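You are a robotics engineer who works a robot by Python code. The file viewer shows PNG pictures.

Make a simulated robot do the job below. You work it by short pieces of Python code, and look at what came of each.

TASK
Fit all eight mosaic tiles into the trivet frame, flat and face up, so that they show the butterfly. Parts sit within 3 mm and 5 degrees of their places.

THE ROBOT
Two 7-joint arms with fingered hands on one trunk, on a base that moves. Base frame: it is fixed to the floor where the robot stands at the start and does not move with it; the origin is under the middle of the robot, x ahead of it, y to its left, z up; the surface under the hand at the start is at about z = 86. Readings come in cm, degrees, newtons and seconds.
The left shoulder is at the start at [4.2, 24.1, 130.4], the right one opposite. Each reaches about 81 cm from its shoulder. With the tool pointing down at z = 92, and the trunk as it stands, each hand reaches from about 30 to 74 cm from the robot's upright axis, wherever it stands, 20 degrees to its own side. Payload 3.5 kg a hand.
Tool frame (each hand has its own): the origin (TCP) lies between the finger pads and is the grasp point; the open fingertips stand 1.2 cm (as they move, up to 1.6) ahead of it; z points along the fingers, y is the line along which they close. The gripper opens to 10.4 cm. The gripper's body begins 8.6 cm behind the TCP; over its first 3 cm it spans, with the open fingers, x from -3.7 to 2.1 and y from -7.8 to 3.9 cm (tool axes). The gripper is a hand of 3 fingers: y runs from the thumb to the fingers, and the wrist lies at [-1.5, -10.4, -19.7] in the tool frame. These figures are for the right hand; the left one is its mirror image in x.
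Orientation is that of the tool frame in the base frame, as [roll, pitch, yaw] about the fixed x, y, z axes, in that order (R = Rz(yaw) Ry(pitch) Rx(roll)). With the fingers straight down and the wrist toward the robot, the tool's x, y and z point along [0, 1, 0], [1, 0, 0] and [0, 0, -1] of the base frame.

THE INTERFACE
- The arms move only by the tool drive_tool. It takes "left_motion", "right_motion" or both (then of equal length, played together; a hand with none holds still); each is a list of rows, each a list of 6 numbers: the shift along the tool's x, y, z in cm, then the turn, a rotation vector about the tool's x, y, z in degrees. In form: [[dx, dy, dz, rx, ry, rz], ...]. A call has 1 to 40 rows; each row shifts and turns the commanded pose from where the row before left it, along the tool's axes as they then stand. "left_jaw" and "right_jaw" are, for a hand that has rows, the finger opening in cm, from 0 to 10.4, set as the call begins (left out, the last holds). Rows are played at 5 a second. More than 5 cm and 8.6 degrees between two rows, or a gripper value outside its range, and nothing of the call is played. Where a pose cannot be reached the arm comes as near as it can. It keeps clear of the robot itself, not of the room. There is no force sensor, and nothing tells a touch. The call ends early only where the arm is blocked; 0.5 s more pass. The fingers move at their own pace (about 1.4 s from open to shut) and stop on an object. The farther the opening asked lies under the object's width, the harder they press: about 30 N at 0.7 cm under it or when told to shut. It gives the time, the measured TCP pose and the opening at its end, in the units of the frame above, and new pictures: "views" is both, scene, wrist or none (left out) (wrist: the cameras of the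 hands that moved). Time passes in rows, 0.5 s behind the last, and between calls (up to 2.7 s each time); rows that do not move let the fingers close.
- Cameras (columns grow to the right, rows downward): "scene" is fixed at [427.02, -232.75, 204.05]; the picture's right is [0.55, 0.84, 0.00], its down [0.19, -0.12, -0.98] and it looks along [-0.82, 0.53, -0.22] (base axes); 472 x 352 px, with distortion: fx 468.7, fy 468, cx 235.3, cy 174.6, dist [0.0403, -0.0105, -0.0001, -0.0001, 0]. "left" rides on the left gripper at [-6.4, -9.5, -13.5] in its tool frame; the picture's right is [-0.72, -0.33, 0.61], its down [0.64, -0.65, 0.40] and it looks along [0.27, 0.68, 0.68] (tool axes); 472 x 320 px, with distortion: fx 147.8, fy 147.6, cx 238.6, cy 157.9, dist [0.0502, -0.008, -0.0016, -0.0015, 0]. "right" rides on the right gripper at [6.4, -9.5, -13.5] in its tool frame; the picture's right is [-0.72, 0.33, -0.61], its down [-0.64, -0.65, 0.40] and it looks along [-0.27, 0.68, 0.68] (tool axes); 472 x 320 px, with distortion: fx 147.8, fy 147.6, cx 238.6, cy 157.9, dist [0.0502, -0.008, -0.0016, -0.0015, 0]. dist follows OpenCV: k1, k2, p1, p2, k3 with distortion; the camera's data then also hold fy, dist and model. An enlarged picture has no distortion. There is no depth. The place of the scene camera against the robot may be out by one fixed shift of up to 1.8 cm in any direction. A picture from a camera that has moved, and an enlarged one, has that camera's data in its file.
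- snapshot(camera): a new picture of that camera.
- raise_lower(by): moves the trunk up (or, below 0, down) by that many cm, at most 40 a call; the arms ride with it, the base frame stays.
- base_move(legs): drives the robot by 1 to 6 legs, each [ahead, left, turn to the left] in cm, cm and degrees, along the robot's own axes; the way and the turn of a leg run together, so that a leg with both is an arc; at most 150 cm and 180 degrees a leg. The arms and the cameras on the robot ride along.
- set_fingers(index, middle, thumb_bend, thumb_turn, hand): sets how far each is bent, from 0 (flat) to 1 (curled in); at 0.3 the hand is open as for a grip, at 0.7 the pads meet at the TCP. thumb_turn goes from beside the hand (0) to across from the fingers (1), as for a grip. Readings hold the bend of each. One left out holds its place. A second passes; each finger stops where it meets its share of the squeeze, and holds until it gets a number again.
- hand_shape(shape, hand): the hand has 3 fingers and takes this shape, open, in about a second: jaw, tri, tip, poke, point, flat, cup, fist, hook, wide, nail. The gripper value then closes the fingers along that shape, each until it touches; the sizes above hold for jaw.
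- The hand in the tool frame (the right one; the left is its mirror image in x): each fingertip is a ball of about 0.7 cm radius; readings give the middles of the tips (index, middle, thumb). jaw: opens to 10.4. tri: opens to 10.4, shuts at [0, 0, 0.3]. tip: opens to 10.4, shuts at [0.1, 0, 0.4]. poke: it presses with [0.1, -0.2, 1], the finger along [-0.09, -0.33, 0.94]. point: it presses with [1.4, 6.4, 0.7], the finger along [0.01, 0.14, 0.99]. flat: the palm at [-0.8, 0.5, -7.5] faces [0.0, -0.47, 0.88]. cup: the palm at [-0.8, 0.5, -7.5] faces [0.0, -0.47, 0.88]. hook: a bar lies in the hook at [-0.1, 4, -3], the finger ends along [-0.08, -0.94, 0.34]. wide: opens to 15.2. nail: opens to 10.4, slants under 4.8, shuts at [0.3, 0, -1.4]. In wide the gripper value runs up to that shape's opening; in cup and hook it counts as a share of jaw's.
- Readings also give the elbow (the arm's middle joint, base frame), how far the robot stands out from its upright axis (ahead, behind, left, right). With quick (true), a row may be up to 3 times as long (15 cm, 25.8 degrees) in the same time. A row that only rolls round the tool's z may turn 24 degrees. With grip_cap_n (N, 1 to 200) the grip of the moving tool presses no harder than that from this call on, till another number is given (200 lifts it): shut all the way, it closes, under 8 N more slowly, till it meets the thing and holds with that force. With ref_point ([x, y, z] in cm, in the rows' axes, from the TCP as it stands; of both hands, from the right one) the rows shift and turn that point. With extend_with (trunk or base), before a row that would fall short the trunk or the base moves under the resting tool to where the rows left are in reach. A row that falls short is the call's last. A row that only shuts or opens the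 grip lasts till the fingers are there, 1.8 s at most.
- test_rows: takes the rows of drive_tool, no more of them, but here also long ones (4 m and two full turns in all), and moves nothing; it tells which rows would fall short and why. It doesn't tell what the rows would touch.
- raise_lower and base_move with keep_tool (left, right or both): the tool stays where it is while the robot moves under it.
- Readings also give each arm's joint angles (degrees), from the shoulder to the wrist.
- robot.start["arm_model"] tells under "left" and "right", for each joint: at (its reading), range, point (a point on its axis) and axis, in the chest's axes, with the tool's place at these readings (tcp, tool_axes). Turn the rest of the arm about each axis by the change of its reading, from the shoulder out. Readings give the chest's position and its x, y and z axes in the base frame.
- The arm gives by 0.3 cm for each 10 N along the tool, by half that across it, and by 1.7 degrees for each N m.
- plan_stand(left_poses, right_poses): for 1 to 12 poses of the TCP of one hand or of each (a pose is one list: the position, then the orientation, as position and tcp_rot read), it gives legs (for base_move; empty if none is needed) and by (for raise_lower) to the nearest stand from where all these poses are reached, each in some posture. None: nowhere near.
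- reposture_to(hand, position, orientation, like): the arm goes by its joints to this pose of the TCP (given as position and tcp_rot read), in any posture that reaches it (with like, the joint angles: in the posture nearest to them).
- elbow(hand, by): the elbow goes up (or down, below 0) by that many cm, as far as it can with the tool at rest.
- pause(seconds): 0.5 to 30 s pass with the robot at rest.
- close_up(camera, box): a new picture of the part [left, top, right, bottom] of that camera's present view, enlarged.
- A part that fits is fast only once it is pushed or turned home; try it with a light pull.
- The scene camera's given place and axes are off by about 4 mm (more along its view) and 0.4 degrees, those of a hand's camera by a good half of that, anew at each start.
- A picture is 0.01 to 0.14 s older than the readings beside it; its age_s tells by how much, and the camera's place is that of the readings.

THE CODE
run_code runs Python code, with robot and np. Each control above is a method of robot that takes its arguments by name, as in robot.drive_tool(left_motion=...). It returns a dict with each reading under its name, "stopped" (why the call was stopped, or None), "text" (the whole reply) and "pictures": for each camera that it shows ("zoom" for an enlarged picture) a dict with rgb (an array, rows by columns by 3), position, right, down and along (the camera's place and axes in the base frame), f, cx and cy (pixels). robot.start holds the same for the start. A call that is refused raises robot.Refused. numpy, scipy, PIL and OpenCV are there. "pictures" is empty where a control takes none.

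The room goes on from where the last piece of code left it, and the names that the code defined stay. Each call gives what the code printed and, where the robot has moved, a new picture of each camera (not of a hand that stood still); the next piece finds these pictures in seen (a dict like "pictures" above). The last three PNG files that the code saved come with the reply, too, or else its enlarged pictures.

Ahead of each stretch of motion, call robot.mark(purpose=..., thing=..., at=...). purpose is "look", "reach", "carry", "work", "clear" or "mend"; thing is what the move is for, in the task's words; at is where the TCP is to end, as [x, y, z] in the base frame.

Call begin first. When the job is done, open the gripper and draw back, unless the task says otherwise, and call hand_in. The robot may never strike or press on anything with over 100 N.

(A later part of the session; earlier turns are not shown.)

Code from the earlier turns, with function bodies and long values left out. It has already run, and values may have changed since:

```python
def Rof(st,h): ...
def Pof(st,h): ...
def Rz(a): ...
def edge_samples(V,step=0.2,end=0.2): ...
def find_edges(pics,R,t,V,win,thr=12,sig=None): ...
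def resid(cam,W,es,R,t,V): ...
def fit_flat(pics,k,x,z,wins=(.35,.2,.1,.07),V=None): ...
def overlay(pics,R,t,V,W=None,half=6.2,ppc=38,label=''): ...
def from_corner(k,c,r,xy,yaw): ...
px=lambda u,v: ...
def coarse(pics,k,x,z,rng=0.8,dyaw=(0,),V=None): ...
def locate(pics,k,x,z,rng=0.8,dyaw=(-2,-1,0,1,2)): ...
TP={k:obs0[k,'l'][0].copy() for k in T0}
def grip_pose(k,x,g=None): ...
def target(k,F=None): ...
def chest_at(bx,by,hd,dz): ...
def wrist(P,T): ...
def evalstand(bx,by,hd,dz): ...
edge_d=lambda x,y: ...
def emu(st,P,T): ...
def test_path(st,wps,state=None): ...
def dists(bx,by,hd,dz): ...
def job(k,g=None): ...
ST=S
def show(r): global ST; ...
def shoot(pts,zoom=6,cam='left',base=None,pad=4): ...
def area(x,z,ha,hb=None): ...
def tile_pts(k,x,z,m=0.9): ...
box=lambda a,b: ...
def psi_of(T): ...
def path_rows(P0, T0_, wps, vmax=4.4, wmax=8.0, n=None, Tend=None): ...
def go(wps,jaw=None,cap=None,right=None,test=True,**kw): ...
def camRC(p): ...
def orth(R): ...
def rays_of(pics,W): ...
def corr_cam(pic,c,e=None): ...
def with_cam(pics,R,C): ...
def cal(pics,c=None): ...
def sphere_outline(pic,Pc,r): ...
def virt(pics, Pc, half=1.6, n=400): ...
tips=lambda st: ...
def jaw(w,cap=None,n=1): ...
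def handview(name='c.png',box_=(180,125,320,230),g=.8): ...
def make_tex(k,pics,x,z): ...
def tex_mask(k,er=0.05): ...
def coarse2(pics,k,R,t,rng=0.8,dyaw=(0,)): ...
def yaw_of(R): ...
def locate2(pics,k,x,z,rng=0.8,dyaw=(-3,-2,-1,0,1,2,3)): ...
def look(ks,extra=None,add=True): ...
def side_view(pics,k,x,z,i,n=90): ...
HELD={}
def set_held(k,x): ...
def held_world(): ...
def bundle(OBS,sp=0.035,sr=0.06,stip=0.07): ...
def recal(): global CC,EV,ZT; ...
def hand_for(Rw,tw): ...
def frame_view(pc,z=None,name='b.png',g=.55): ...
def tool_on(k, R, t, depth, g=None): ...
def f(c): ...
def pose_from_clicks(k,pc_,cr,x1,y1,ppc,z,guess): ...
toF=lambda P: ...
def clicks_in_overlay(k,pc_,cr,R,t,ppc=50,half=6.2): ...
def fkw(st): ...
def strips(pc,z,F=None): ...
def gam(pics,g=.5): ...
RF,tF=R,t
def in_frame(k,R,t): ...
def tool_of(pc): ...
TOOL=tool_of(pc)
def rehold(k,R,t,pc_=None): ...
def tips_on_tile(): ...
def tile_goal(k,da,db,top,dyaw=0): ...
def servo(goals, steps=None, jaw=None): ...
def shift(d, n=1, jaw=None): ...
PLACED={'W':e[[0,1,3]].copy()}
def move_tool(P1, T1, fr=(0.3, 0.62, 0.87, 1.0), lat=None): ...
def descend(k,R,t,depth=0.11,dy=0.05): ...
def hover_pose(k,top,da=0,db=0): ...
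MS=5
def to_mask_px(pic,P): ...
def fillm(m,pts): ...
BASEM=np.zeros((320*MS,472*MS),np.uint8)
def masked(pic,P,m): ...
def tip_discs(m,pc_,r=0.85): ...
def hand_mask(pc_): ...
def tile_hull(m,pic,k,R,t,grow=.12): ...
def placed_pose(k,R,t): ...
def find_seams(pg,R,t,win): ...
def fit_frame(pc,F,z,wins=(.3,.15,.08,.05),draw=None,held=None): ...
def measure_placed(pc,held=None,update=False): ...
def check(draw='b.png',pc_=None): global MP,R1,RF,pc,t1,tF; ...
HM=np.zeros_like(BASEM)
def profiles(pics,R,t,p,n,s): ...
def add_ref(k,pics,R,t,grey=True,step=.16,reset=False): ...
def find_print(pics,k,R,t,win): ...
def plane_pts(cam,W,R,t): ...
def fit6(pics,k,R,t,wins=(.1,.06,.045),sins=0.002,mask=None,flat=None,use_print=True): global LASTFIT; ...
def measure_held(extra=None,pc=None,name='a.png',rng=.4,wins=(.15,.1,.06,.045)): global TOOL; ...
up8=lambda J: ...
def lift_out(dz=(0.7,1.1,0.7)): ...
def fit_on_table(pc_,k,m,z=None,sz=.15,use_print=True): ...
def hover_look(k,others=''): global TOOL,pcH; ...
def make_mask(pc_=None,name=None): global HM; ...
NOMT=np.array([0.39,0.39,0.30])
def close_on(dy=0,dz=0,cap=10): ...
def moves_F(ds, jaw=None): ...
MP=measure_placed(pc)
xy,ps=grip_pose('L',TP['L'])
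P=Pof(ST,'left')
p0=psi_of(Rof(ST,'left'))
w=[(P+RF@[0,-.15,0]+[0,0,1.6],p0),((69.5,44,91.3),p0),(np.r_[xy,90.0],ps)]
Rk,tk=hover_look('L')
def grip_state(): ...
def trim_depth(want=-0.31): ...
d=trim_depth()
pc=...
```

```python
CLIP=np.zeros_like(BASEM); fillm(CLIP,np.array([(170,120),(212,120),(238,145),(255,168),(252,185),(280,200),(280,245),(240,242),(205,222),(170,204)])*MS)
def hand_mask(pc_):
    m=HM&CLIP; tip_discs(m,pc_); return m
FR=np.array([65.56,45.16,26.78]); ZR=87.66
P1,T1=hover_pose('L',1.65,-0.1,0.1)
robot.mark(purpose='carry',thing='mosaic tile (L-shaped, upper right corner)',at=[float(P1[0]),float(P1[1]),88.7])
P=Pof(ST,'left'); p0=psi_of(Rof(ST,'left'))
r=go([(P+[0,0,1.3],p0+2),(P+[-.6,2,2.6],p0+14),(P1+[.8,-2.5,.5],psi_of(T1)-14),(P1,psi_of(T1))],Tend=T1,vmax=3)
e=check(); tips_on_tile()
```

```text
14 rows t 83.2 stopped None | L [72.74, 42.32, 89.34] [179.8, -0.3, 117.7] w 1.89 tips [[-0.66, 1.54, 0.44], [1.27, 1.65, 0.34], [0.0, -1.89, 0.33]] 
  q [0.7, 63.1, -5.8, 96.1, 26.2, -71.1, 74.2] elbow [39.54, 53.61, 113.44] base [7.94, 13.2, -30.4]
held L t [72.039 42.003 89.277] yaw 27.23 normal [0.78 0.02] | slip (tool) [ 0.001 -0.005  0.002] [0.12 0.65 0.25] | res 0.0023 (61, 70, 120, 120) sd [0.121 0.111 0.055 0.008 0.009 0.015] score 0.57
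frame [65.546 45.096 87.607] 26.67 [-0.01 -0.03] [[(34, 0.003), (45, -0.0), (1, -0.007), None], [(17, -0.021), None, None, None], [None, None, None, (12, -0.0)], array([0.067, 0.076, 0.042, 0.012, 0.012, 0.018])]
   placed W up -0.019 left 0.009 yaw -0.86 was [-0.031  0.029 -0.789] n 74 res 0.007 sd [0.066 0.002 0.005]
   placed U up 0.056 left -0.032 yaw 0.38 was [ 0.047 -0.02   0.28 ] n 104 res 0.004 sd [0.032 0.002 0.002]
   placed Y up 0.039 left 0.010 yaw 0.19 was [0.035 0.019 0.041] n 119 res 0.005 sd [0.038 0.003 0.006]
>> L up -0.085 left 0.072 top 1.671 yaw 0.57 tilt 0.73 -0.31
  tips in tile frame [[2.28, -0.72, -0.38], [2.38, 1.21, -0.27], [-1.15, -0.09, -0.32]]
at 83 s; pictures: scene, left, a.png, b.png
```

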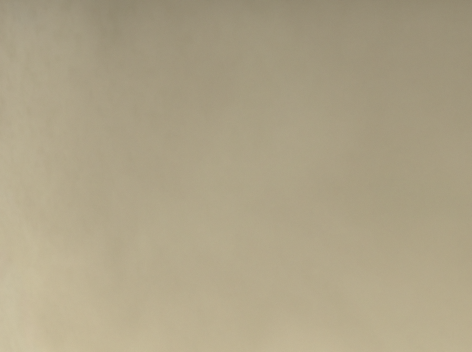

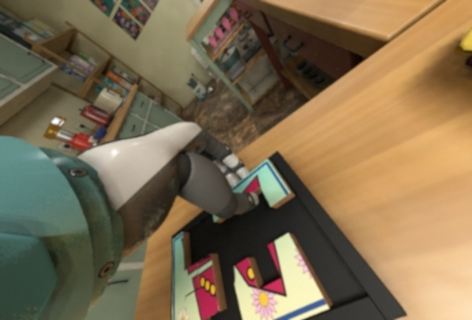

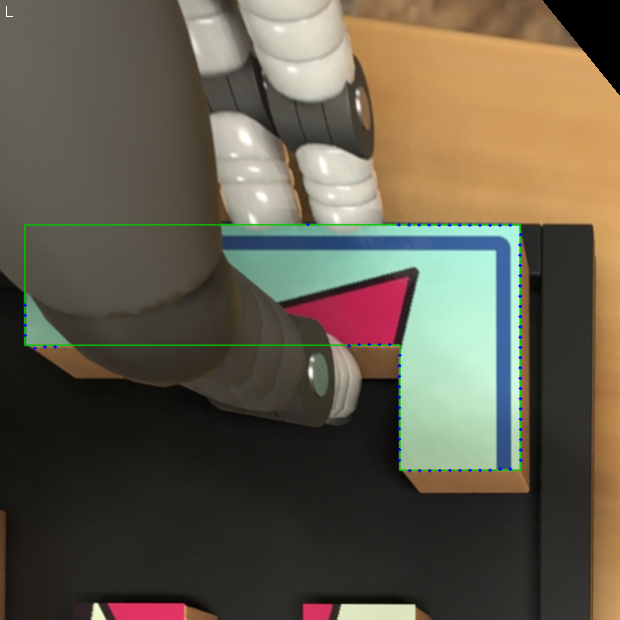

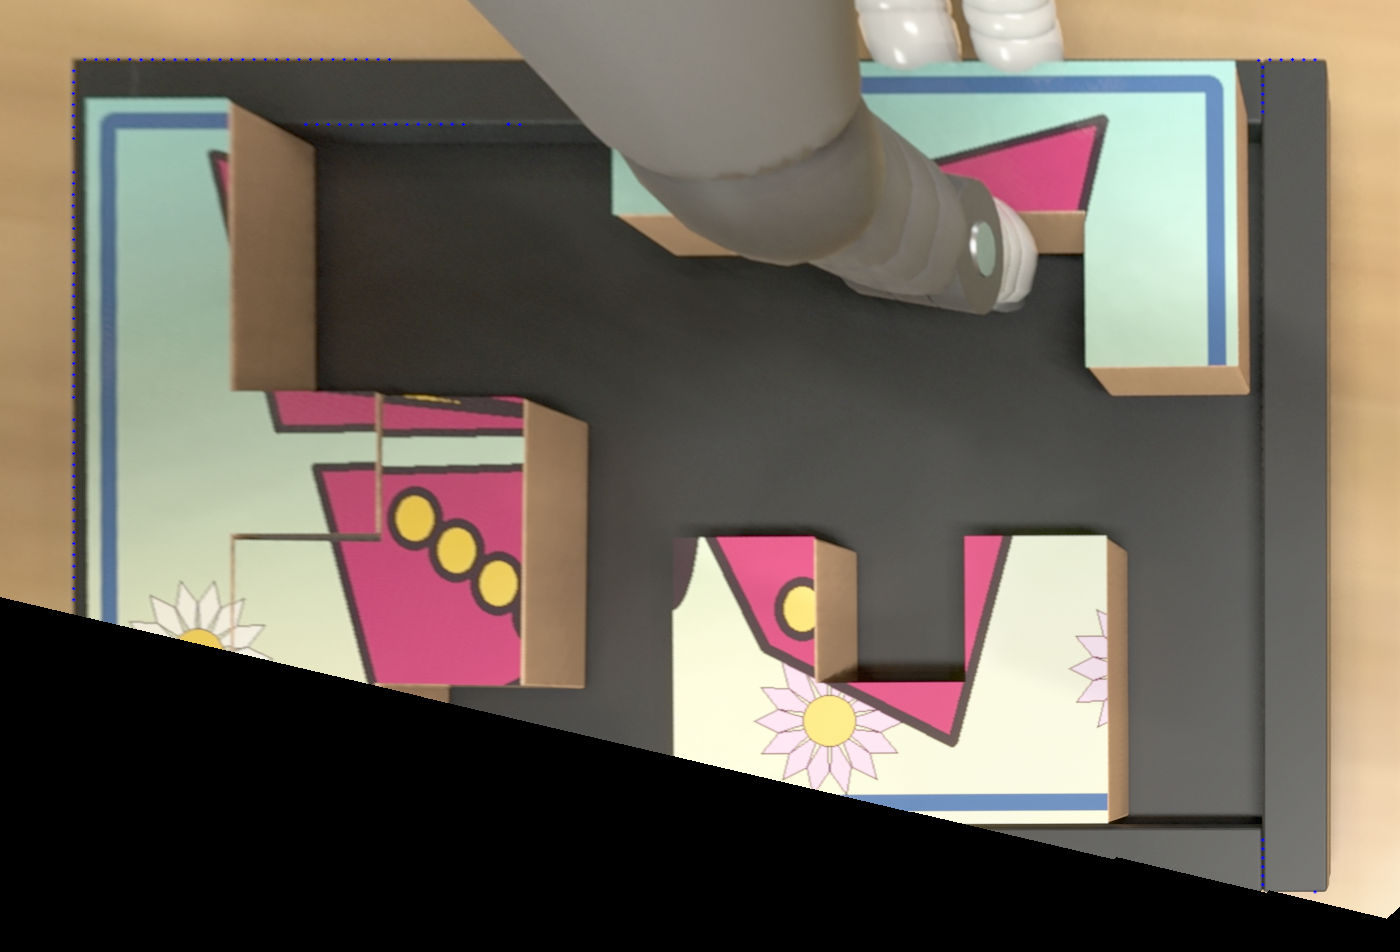

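```python
PLACED['W']=np.array([-0.025,0.02,-0.83]); PLACED['U']=np.array([0.05,-0.025,0.33]); PLACED['Y']=np.array([0.037,0.015,0.1])
servo([tile_goal('L',-.05,.05,1.4),tile_goal('L',-.04,.04,1.12)],steps=[1,1])
e=check(); tips_on_tile()
```

```text
2 rows [-0.04  0.04  0.54 -0.73 -0.32  0.56] t 83.8 stopped None | L [72.71, 42.18, 88.89] [179.4, 0.2, 117.4] w 1.85 tips [[-0.66, 1.54, 0.44], [1.27, 1.65, 0.34], [0.0, -1.89, 0.33]] 
  q [0.4, 62.5, -6.0, 95.7, 25.3, -69.7, 74.3] elbow [39.57, 53.81, 113.11] base [7.94, 13.2, -30.4]
held L t [72.107 41.984 88.984] yaw 26.85 normal [0.08 0.2 ] | slip (tool) [ 0.002 -0.004  0.002] [-0.04 -0.09  0.03] | res 0.0025 (62, 70, 120, 120) sd [0.121 0.104 0.052 0.008 0.009 0.015] score 0.57
frame [65.531 45.199 87.783] 26.74 [ 0.01 -0.04] [[(52, 0.0), (17, 0.001), None, None], [(17, -0.022), None, None, None], [None, None, None, (7, 0.001)], array([0.068, 0.088, 0.056, 0.015, 0.017, 0.021])]
   placed W up -0.017 left 0.015 yaw -0.85 was [-0.025  0.02  -0.83 ] n 67 res 0.005 sd [0.07  0.003 0.005]
   placed U up 0.056 left -0.028 yaw 0.33 was [ 0.05  -0.025  0.33 ] n 100 res 0.005 sd [0.032 0.002 0.002]
   placed Y up 0.042 left 0.013 yaw 0.16 was [0.037 0.015 0.1  ] n 115 res 0.005 sd [0.041 0.003 0.006]
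>> L up -0.074 left -0.079 top 1.204 yaw 0.12 tilt 0.18 0.18
  tips in tile frame [[2.28, -0.73, -0.38], [2.38, 1.21, -0.28], [-1.15, -0.09, -0.32]]
at 84 s; pictures: scene, left, a.png, b.png
```

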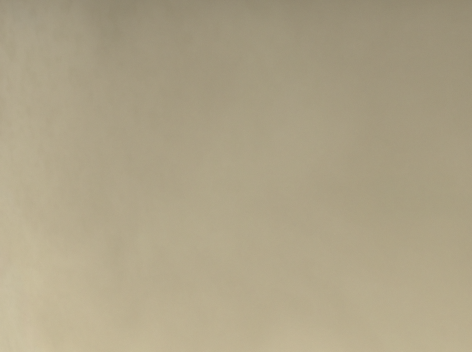

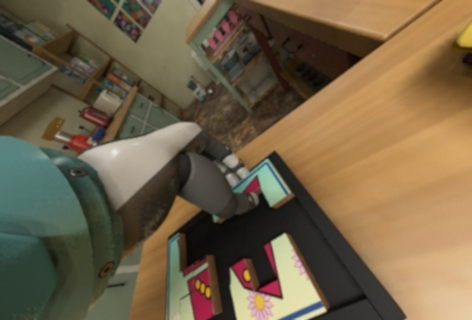

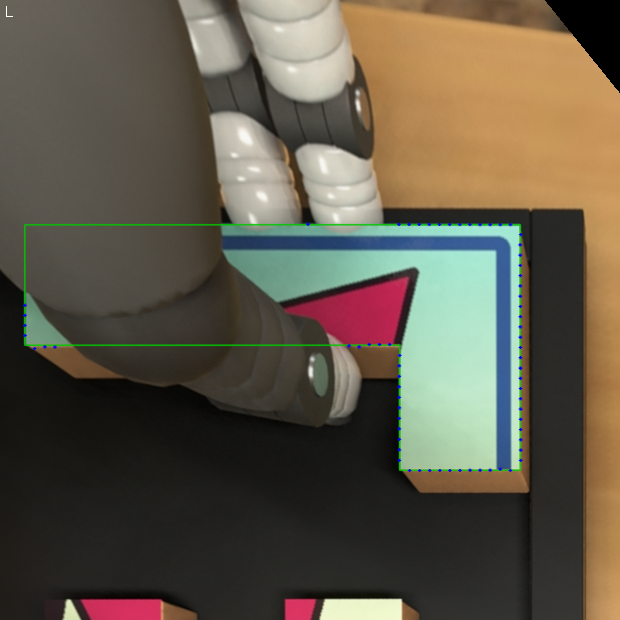

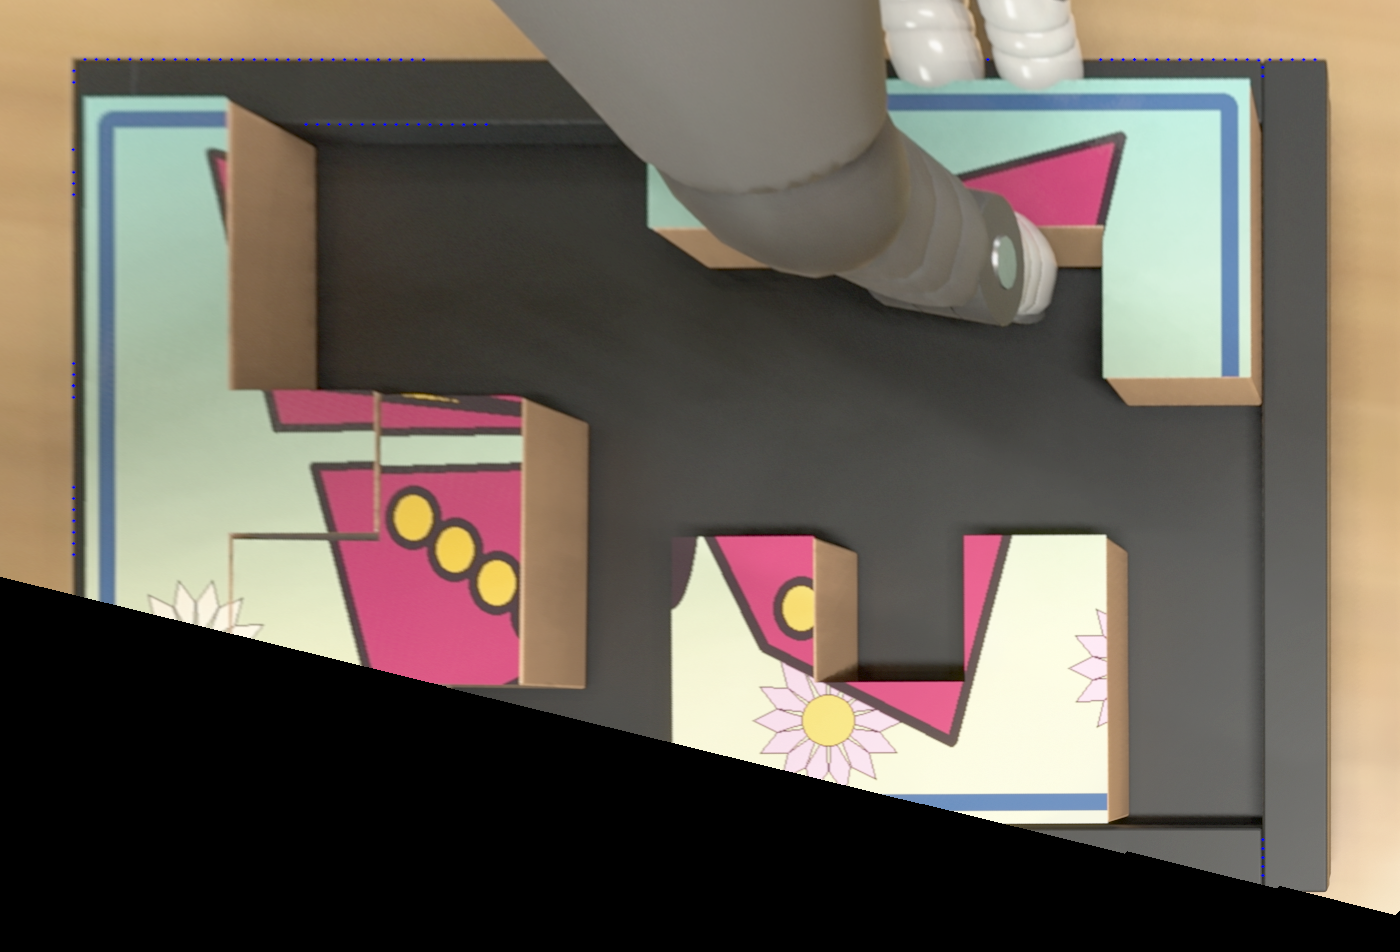

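```python
def nudge(da,db,dz,n=1):
    M=TOOL[1].T@RF; r=robot.drive_tool(left_motion=[[float(v) for v in M@np.array([da,db,dz])/n]+[0,0,0]]*n); show(r)
nudge(0.02,0.10,-0.12); e=check(); tips_on_tile()
```

```text
t 84.3 stopped None | L [72.75, 42.22, 88.87] [179.2, 0.3, 117.2] w 1.84 tips [[-0.66, 1.54, 0.44], [1.27, 1.65, 0.34], [0.0, -1.89, 0.33]] 
  q [0.1, 62.5, -5.8, 95.6, 25.2, -69.3, 74.3] elbow [39.57, 53.81, 113.11] base [7.94, 13.2, -30.4]
held L t [72.112 41.973 88.856] yaw 26.45 normal [-0.4   0.54] | slip (tool) [ 0.004 -0.018  0.001] [-0.23 -0.18 -0.34] | res 0.0022 (62, 70, 120, 120) sd [0.12  0.104 0.051 0.008 0.009 0.015] score 0.58
frame [65.533 45.161 87.656] 26.76 [-0.    0.04] [[(52, 0.001), (29, -0.0), None, None], [(16, -0.022), None, None, None], [None, None, None, (7, 0.0)], array([0.066, 0.084, 0.057, 0.015, 0.018, 0.021])]
   placed W up -0.020 left 0.026 yaw -0.96 was [-0.025  0.02  -0.83 ] n 66 res 0.006 sd [0.074 0.003 0.005]
   placed U up 0.045 left -0.020 yaw 0.29 was [ 0.05  -0.025  0.33 ] n 99 res 0.005 sd [0.032 0.002 0.002]
   placed Y up 0.037 left 0.016 yaw 0.16 was [0.037 0.015 0.1  ] n 115 res 0.006 sd [0.041 0.003 0.006]
>> L up -0.061 left -0.059 top 1.197 yaw -0.31 tilt -0.13 0.62
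  tips in tile frame [[2.31, -0.71, -0.39], [2.39, 1.22, -0.28], [-1.13, -0.1, -0.32]]
at 84 s; pictures: scene, a.png, b.png
```

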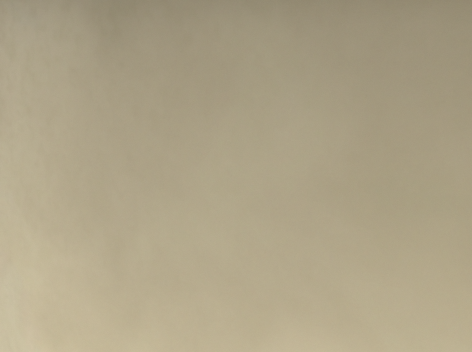

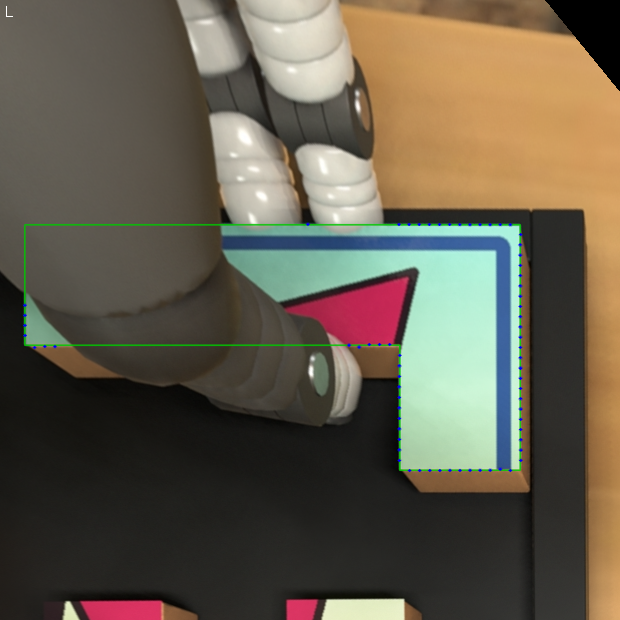

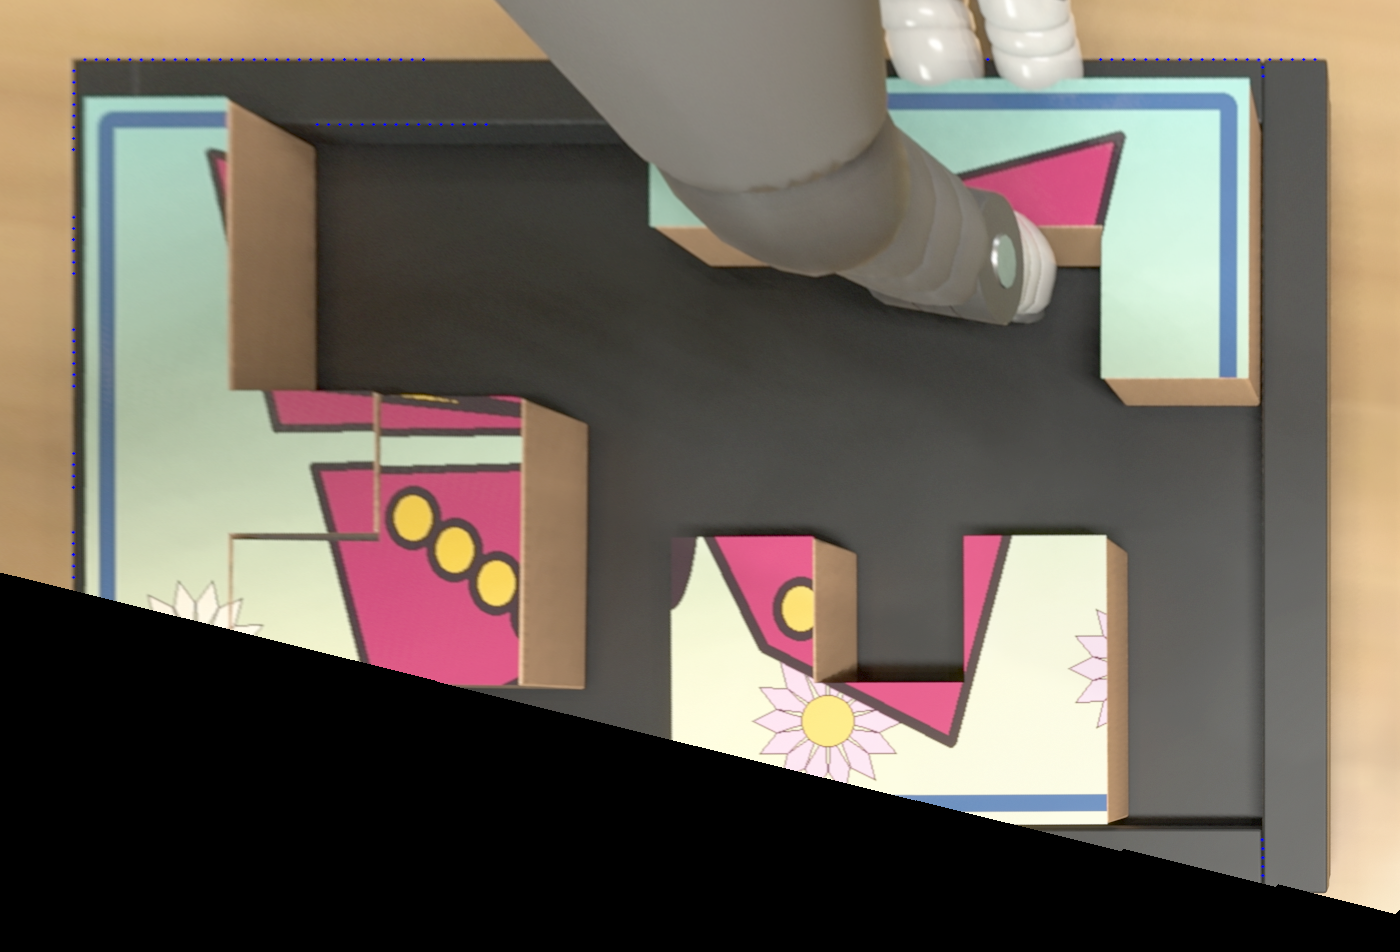

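```python
robot.mark(purpose='clear',thing='mosaic tile (L-shaped, upper right corner)',at=[float(v) for v in Pof(ST,'left')])
jaw(3.2); HELD['t']=HELD['t']+[0,0,.5]; e=check(); tips_on_tile()
```

```text
t 85.8 stopped None | L [72.66, 42.22, 88.69] [179.2, 0.3, 117.2] w 3.35 tips [[-0.62, 2.47, 0.47], [1.04, 2.38, 0.28], [-0.06, -2.29, 0.35]] 
  q [-0.2, 62.5, -5.7, 95.7, 25.0, -69.2, 74.5] elbow [39.39, 53.66, 112.93] base [7.94, 13.2, -30.4]
held L t [72.07  42.03  88.377] yaw 24.85 normal [0.04 0.1 ] | slip (tool) [-0.016 -0.084 -0.191] [ 0.53  0.3  -1.68] | res 0.0018 (70, 81, 136, 136) sd [0.104 0.11  0.051 0.007 0.009 0.015] score 0.6
frame [65.623 45.202 87.627] 26.86 [-0.01  0.02] [[(55, 0.001), (2, -0.004), None, None], [(17, -0.021), None, None, None], [None, None, None, (10, -0.0)], array([0.067, 0.097, 0.047, 0.021, 0.018, 0.032])]
   placed W up -0.015 left 0.022 yaw -0.90 was [-0.025  0.02  -0.83 ] n 67 res 0.006 sd [0.076 0.003 0.005]
   placed U up 0.053 left -0.023 yaw 0.30 was [ 0.05  -0.025  0.33 ] n 100 res 0.004 sd [0.032 0.002 0.002]
   placed Y up 0.042 left 0.010 yaw 0.16 was [0.037 0.015 0.1  ] n 115 res 0.005 sd [0.041 0.003 0.006]
>> L up -0.182 left 0.007 top 0.748 yaw -2.02 tilt 0.08 0.05
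  tips in tile frame [[3.33, -0.55, -0.08], [3.17, 1.1, 0.11], [-1.45, -0.19, -0.04]]
at 86 s; pictures: scene, left, a.png, b.png
```

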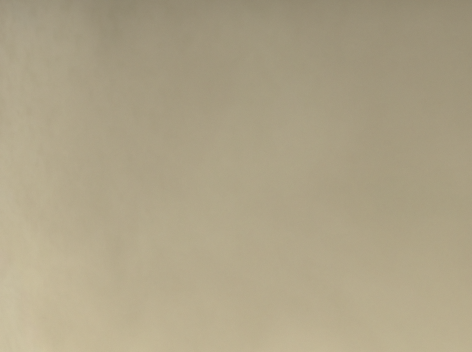

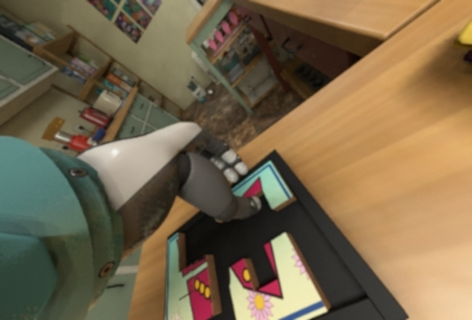

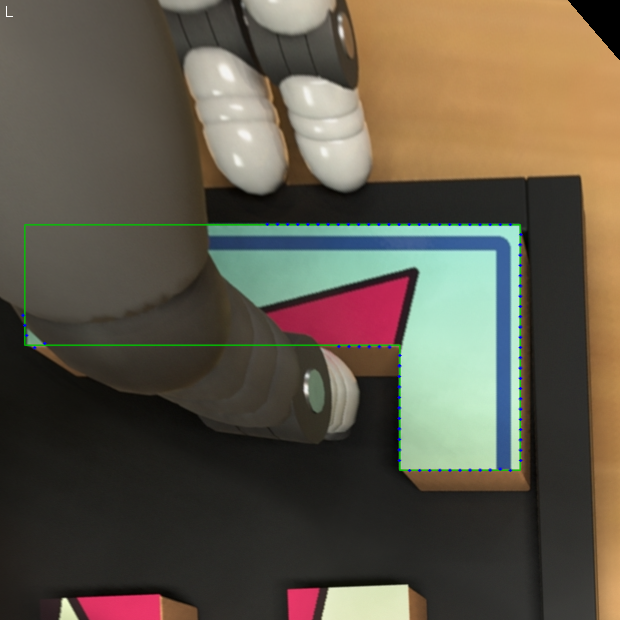

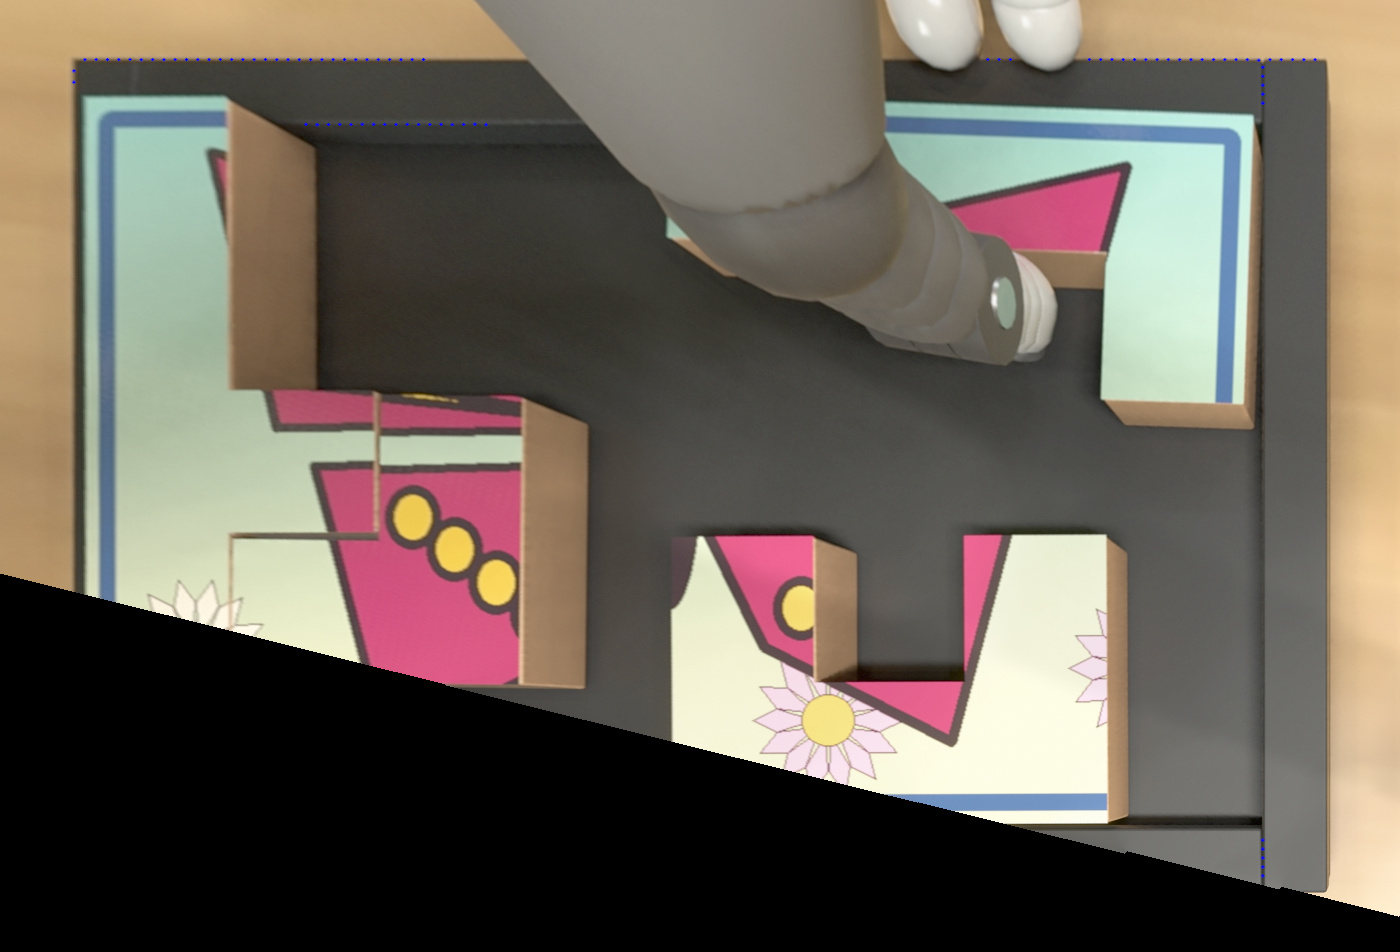

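```python
robot.mark(purpose='work',thing='mosaic tile (L-shaped), pushed home into its corner',at=[float(v) for v in Pof(ST,'left')+RF@[.33,-.2,.1]])
moves_F([(0.16,-.05,.1),(0.17,-.15,0)]); HELD['t']=HELD['t']+[0,.2,0]; e=check(); tips_on_tile()
```

```text
t 86.7 stopped None | L [73.1, 42.15, 88.76] [179.3, 0.2, 117.2] w 3.17 tips [[-0.64, 2.34, 0.39], [1.09, 2.4, 0.49], [-0.06, -2.29, 0.35]] 
  q [1.2, 62.1, -6.4, 94.6, 25.1, -69.1, 73.7] elbow [39.36, 53.43, 112.9] base [7.94, 13.2, -30.4]
held L t [72.082 41.903 88.387] yaw 25.6 normal [-0.11  0.16] | slip (tool) [-0.059 -0.094 -0.151] [-0.25 -0.3   0.89] | res 0.002 (74, 85, 129, 129) sd [0.11  0.105 0.049 0.007 0.009 0.014] score 0.61
frame [65.522 45.054 87.674] 26.7 [-0.01  0.  ] [[(58, 0.001), (2, -0.001), None, None], [(21, -0.021), None, None, None], [None, None, None, (6, 0.0)], array([0.074, 0.098, 0.058, 0.02 , 0.019, 0.033])]
   placed W up -0.012 left 0.019 yaw -0.91 was [-0.025  0.02  -0.83 ] n 61 res 0.005 sd [0.076 0.003 0.006]
   placed U up 0.058 left -0.029 yaw 0.36 was [ 0.05  -0.025  0.33 ] n 92 res 0.005 sd [0.038 0.002 0.002]
   placed Y up 0.047 left 0.013 yaw 0.13 was [0.037 0.015 0.1  ] n 111 res 0.005 sd [0.044 0.003 0.006]
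>> L up -0.056 left -0.012 top 0.713 yaw -1.10 tilt -0.02 0.19
  tips in tile frame [[3.42, -0.76, -0.07], [3.44, 0.97, -0.17], [-1.22, -0.31, -0.09]]
at 87 s; pictures: scene, left, a.png, b.png
```

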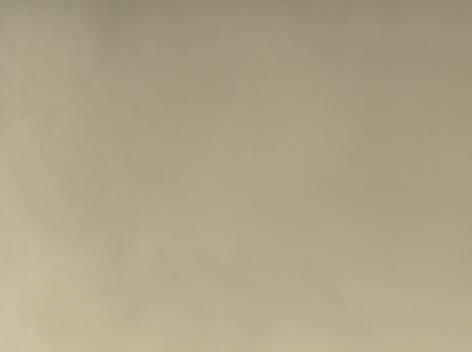

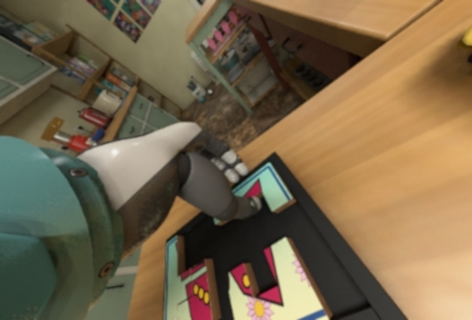

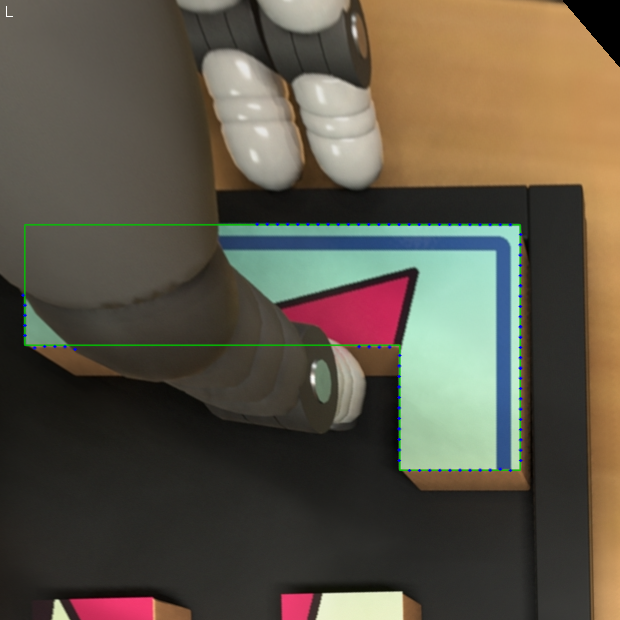

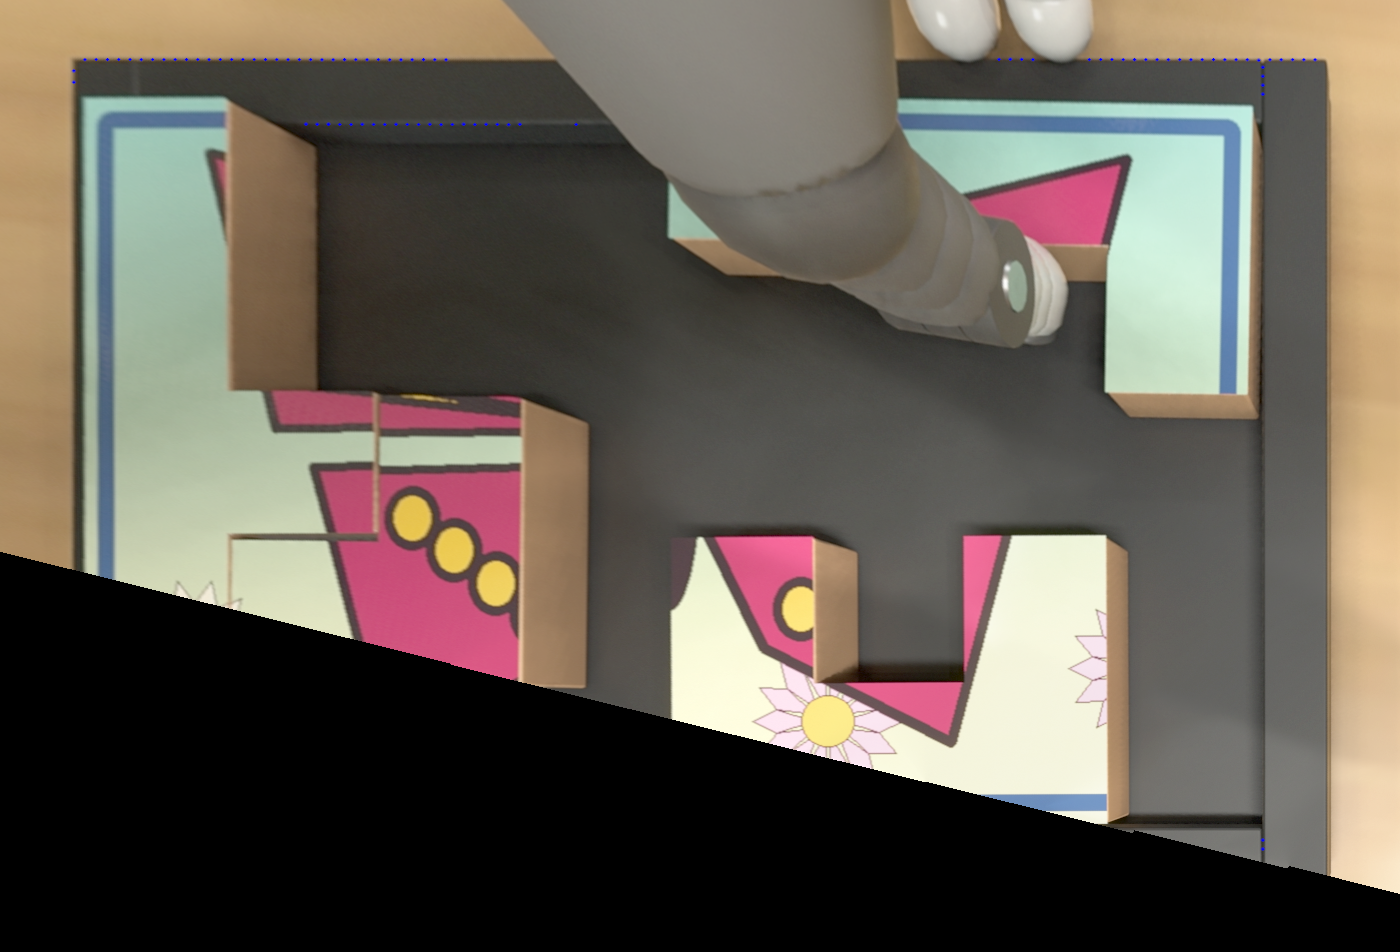

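```python
PLACED['L']=e[[0,1,3]].copy(); MP=measure_placed(pc); del PLACED['L']
moves_F([(0.0,.17,-.03),(0.1,.03,0)]); HELD['t']=HELD['t']+[0.1,.1,0]; e=check(); tips_on_tile()
PLACED['L']=e[[0,1,3]].copy(); MP=measure_placed(pc); del PLACED['L']
```

```text
placed W up -0.012 left 0.019 yaw -0.91 was [-0.025  0.02  -0.83 ] n 61 res 0.005 sd [0.076 0.003 0.006]
   placed U up 0.058 left -0.029 yaw 0.36 was [ 0.05  -0.025  0.33 ] n 92 res 0.005 sd [0.038 0.002 0.002]
   placed Y up 0.047 left 0.013 yaw 0.13 was [0.037 0.015 0.1  ] n 111 res 0.005 sd [0.044 0.003 0.006]
   placed L up -0.001 left 0.007 yaw -1.03 was [-0.056 -0.012 -1.098] n 80 res 0.003 sd [0.045 0.003 0.003]
t 87.4 stopped None | L [73.12, 42.54, 88.63] [179.3, 0.3, 117.2] w 3.21 tips [[-0.64, 2.34, 0.39], [1.1, 2.29, 0.38], [-0.06, -2.29, 0.35]] 
  q [0.5, 62.5, -5.9, 94.5, 25.4, -68.7, 73.7] elbow [39.32, 53.9, 112.85] base [7.94, 13.2, -30.4]
held L t [72.176 41.977 88.302] yaw 26.72 normal [0.15 0.08] | slip (tool) [-0.119 -0.042  0.045] [0.24 0.24 1.04] | res 0.0021 (71, 85, 133, 133) sd [0.108 0.133 0.059 0.009 0.009 0.018] score 0.6
frame [65.55  45.039 87.574] 26.72 [-0.01  0.02] [[(66, 0.001), (2, -0.009), None, None], [(21, -0.021), None, None, None], [None, None, None, (7, -0.001)], array([0.074, 0.098, 0.056, 0.022, 0.018, 0.035])]
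   placed W up -0.008 left 0.015 yaw -0.86 was [-0.025  0.02  -0.83 ] n 60 res 0.005 sd [0.077 0.003 0.006]
   placed U up 0.066 left -0.034 yaw 0.36 was [ 0.05  -0.025  0.33 ] n 92 res 0.005 sd [0.036 0.002 0.002]
   placed Y up 0.051 left 0.007 yaw 0.09 was [0.037 0.015 0.1  ] n 111 res 0.005 sd [0.042 0.003 0.006]
>> L up 0.041 left 0.036 top 0.727 yaw -0.01 tilt 0.17 -0.01
  tips in tile frame [[3.45, -0.61, -0.04], [3.38, 1.13, -0.04], [-1.19, -0.07, -0.07]]
   placed W up -0.008 left 0.015 yaw -0.86 was [-0.025  0.02  -0.83 ] n 60 res 0.005 sd [0.077 0.003 0.006]
   placed U up 0.066 left -0.034 yaw 0.36 was [ 0.05  -0.025  0.33 ] n 92 res 0.005 sd [0.036 0.002 0.002]
   placed Y up 0.051 left 0.007 yaw 0.09 was [0.037 0.015 0.1  ] n 111 res 0.005 sd [0.042 0.003 0.006]
   placed L up 0.103 left 0.054 yaw -0.03 was [ 0.041  0.036 -0.006] n 81 res 0.003 sd [0.043 0.003 0.002]
at 87 s; pictures: scene, left, a.png, b.png
```

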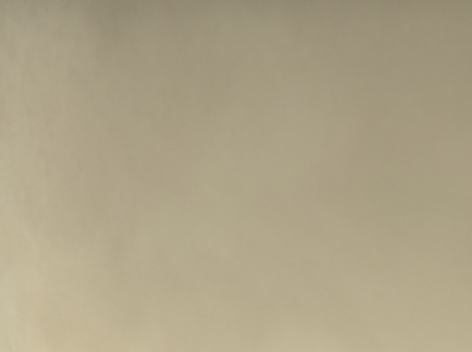

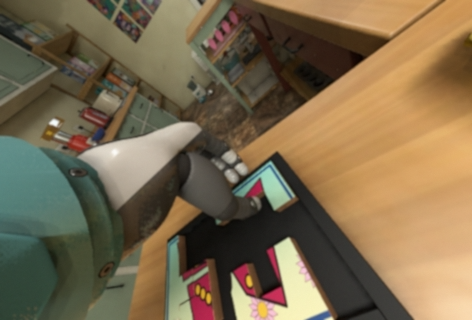

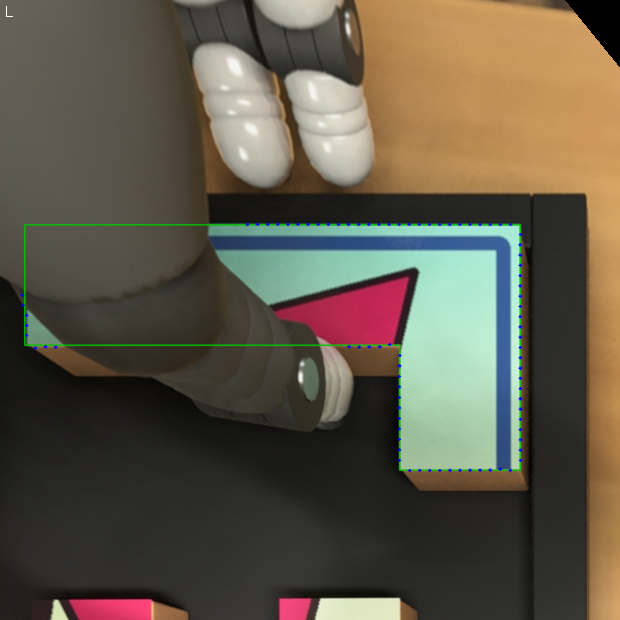

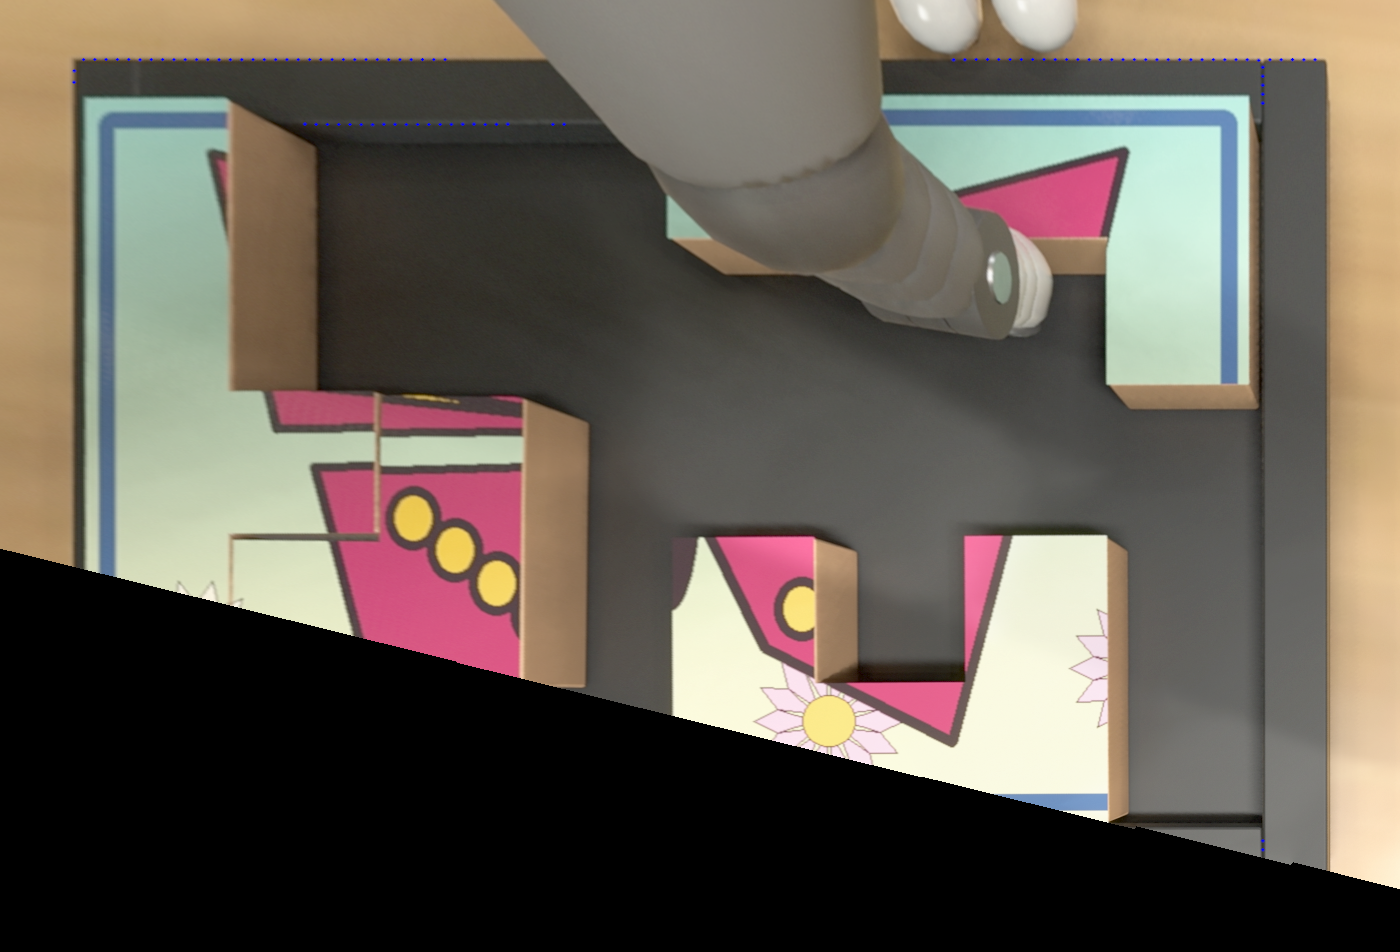

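```python
moves_F([(-.2,-.1,0),(0,-.6,0),(0,-.45,0)]); HELD['t']=HELD['t']+[-0.1,0,0]; e=check(); tips_on_tile()
PLACED['L']=e[[0,1,3]].copy(); MP=measure_placed(pc)
```

```text
t 88.5 stopped None | L [73.47, 41.56, 88.62] [179.1, 0.2, 117.2] w 3.14 tips [[-0.59, 2.43, 0.41], [1.08, 2.4, 0.44], [-0.06, -2.29, 0.35]] 
  q [3.7, 60.9, -7.8, 94.0, 24.1, -70.2, 73.3] elbow [39.82, 52.79, 112.41] base [7.94, 13.21, -30.4]
held L t [72.274 41.919 88.308] yaw 26.98 normal [-0.18  0.27] | slip (tool) [-0.051 -0.057 -0.062] [-0.34 -0.12  0.24] | res 0.0025 (74, 81, 118, 118) sd [0.111 0.104 0.044 0.007 0.01  0.015] score 0.53
frame [65.627 45.093 87.574] 26.77 [-0.01  0.02] [[(61, 0.001), (2, -0.01), None, None], [(25, -0.021), None, None, None], [None, None, None, (4, -0.001)], array([0.078, 0.099, 0.067, 0.022, 0.023, 0.037])]
   placed W up -0.016 left 0.013 yaw -0.93 was [-0.025  0.02  -0.83 ] n 59 res 0.005 sd [0.073 0.003 0.006]
   placed U up 0.057 left -0.028 yaw 0.29 was [ 0.05  -0.025  0.33 ] n 90 res 0.006 sd [0.04  0.002 0.003]
   placed Y up 0.036 left 0.001 yaw 0.24 was [0.037 0.015 0.1  ] n 109 res 0.006 sd [0.046 0.003 0.006]
>> L up 0.005 left -0.078 top 0.732 yaw 0.21 tilt -0.03 0.30
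  tips in tile frame [[3.39, -1.57, -0.14], [3.35, 0.1, -0.16], [-1.33, -1.06, -0.14]]
   placed W up -0.016 left 0.013 yaw -0.93 was [-0.025  0.02  -0.83 ] n 59 res 0.005 sd [0.073 0.003 0.006]
   placed U up 0.057 left -0.028 yaw 0.29 was [ 0.05  -0.025  0.33 ] n 90 res 0.006 sd [0.04  0.002 0.003]
   placed Y up 0.036 left 0.001 yaw 0.24 was [0.037 0.015 0.1  ] n 109 res 0.006 sd [0.046 0.003 0.006]
   placed L up 0.077 left -0.046 yaw 0.30 was [ 0.005 -0.078  0.21 ] n 75 res 0.004 sd [0.052 0.003 0.003]
at 88 s; pictures: scene, left, a.png, b.png
```

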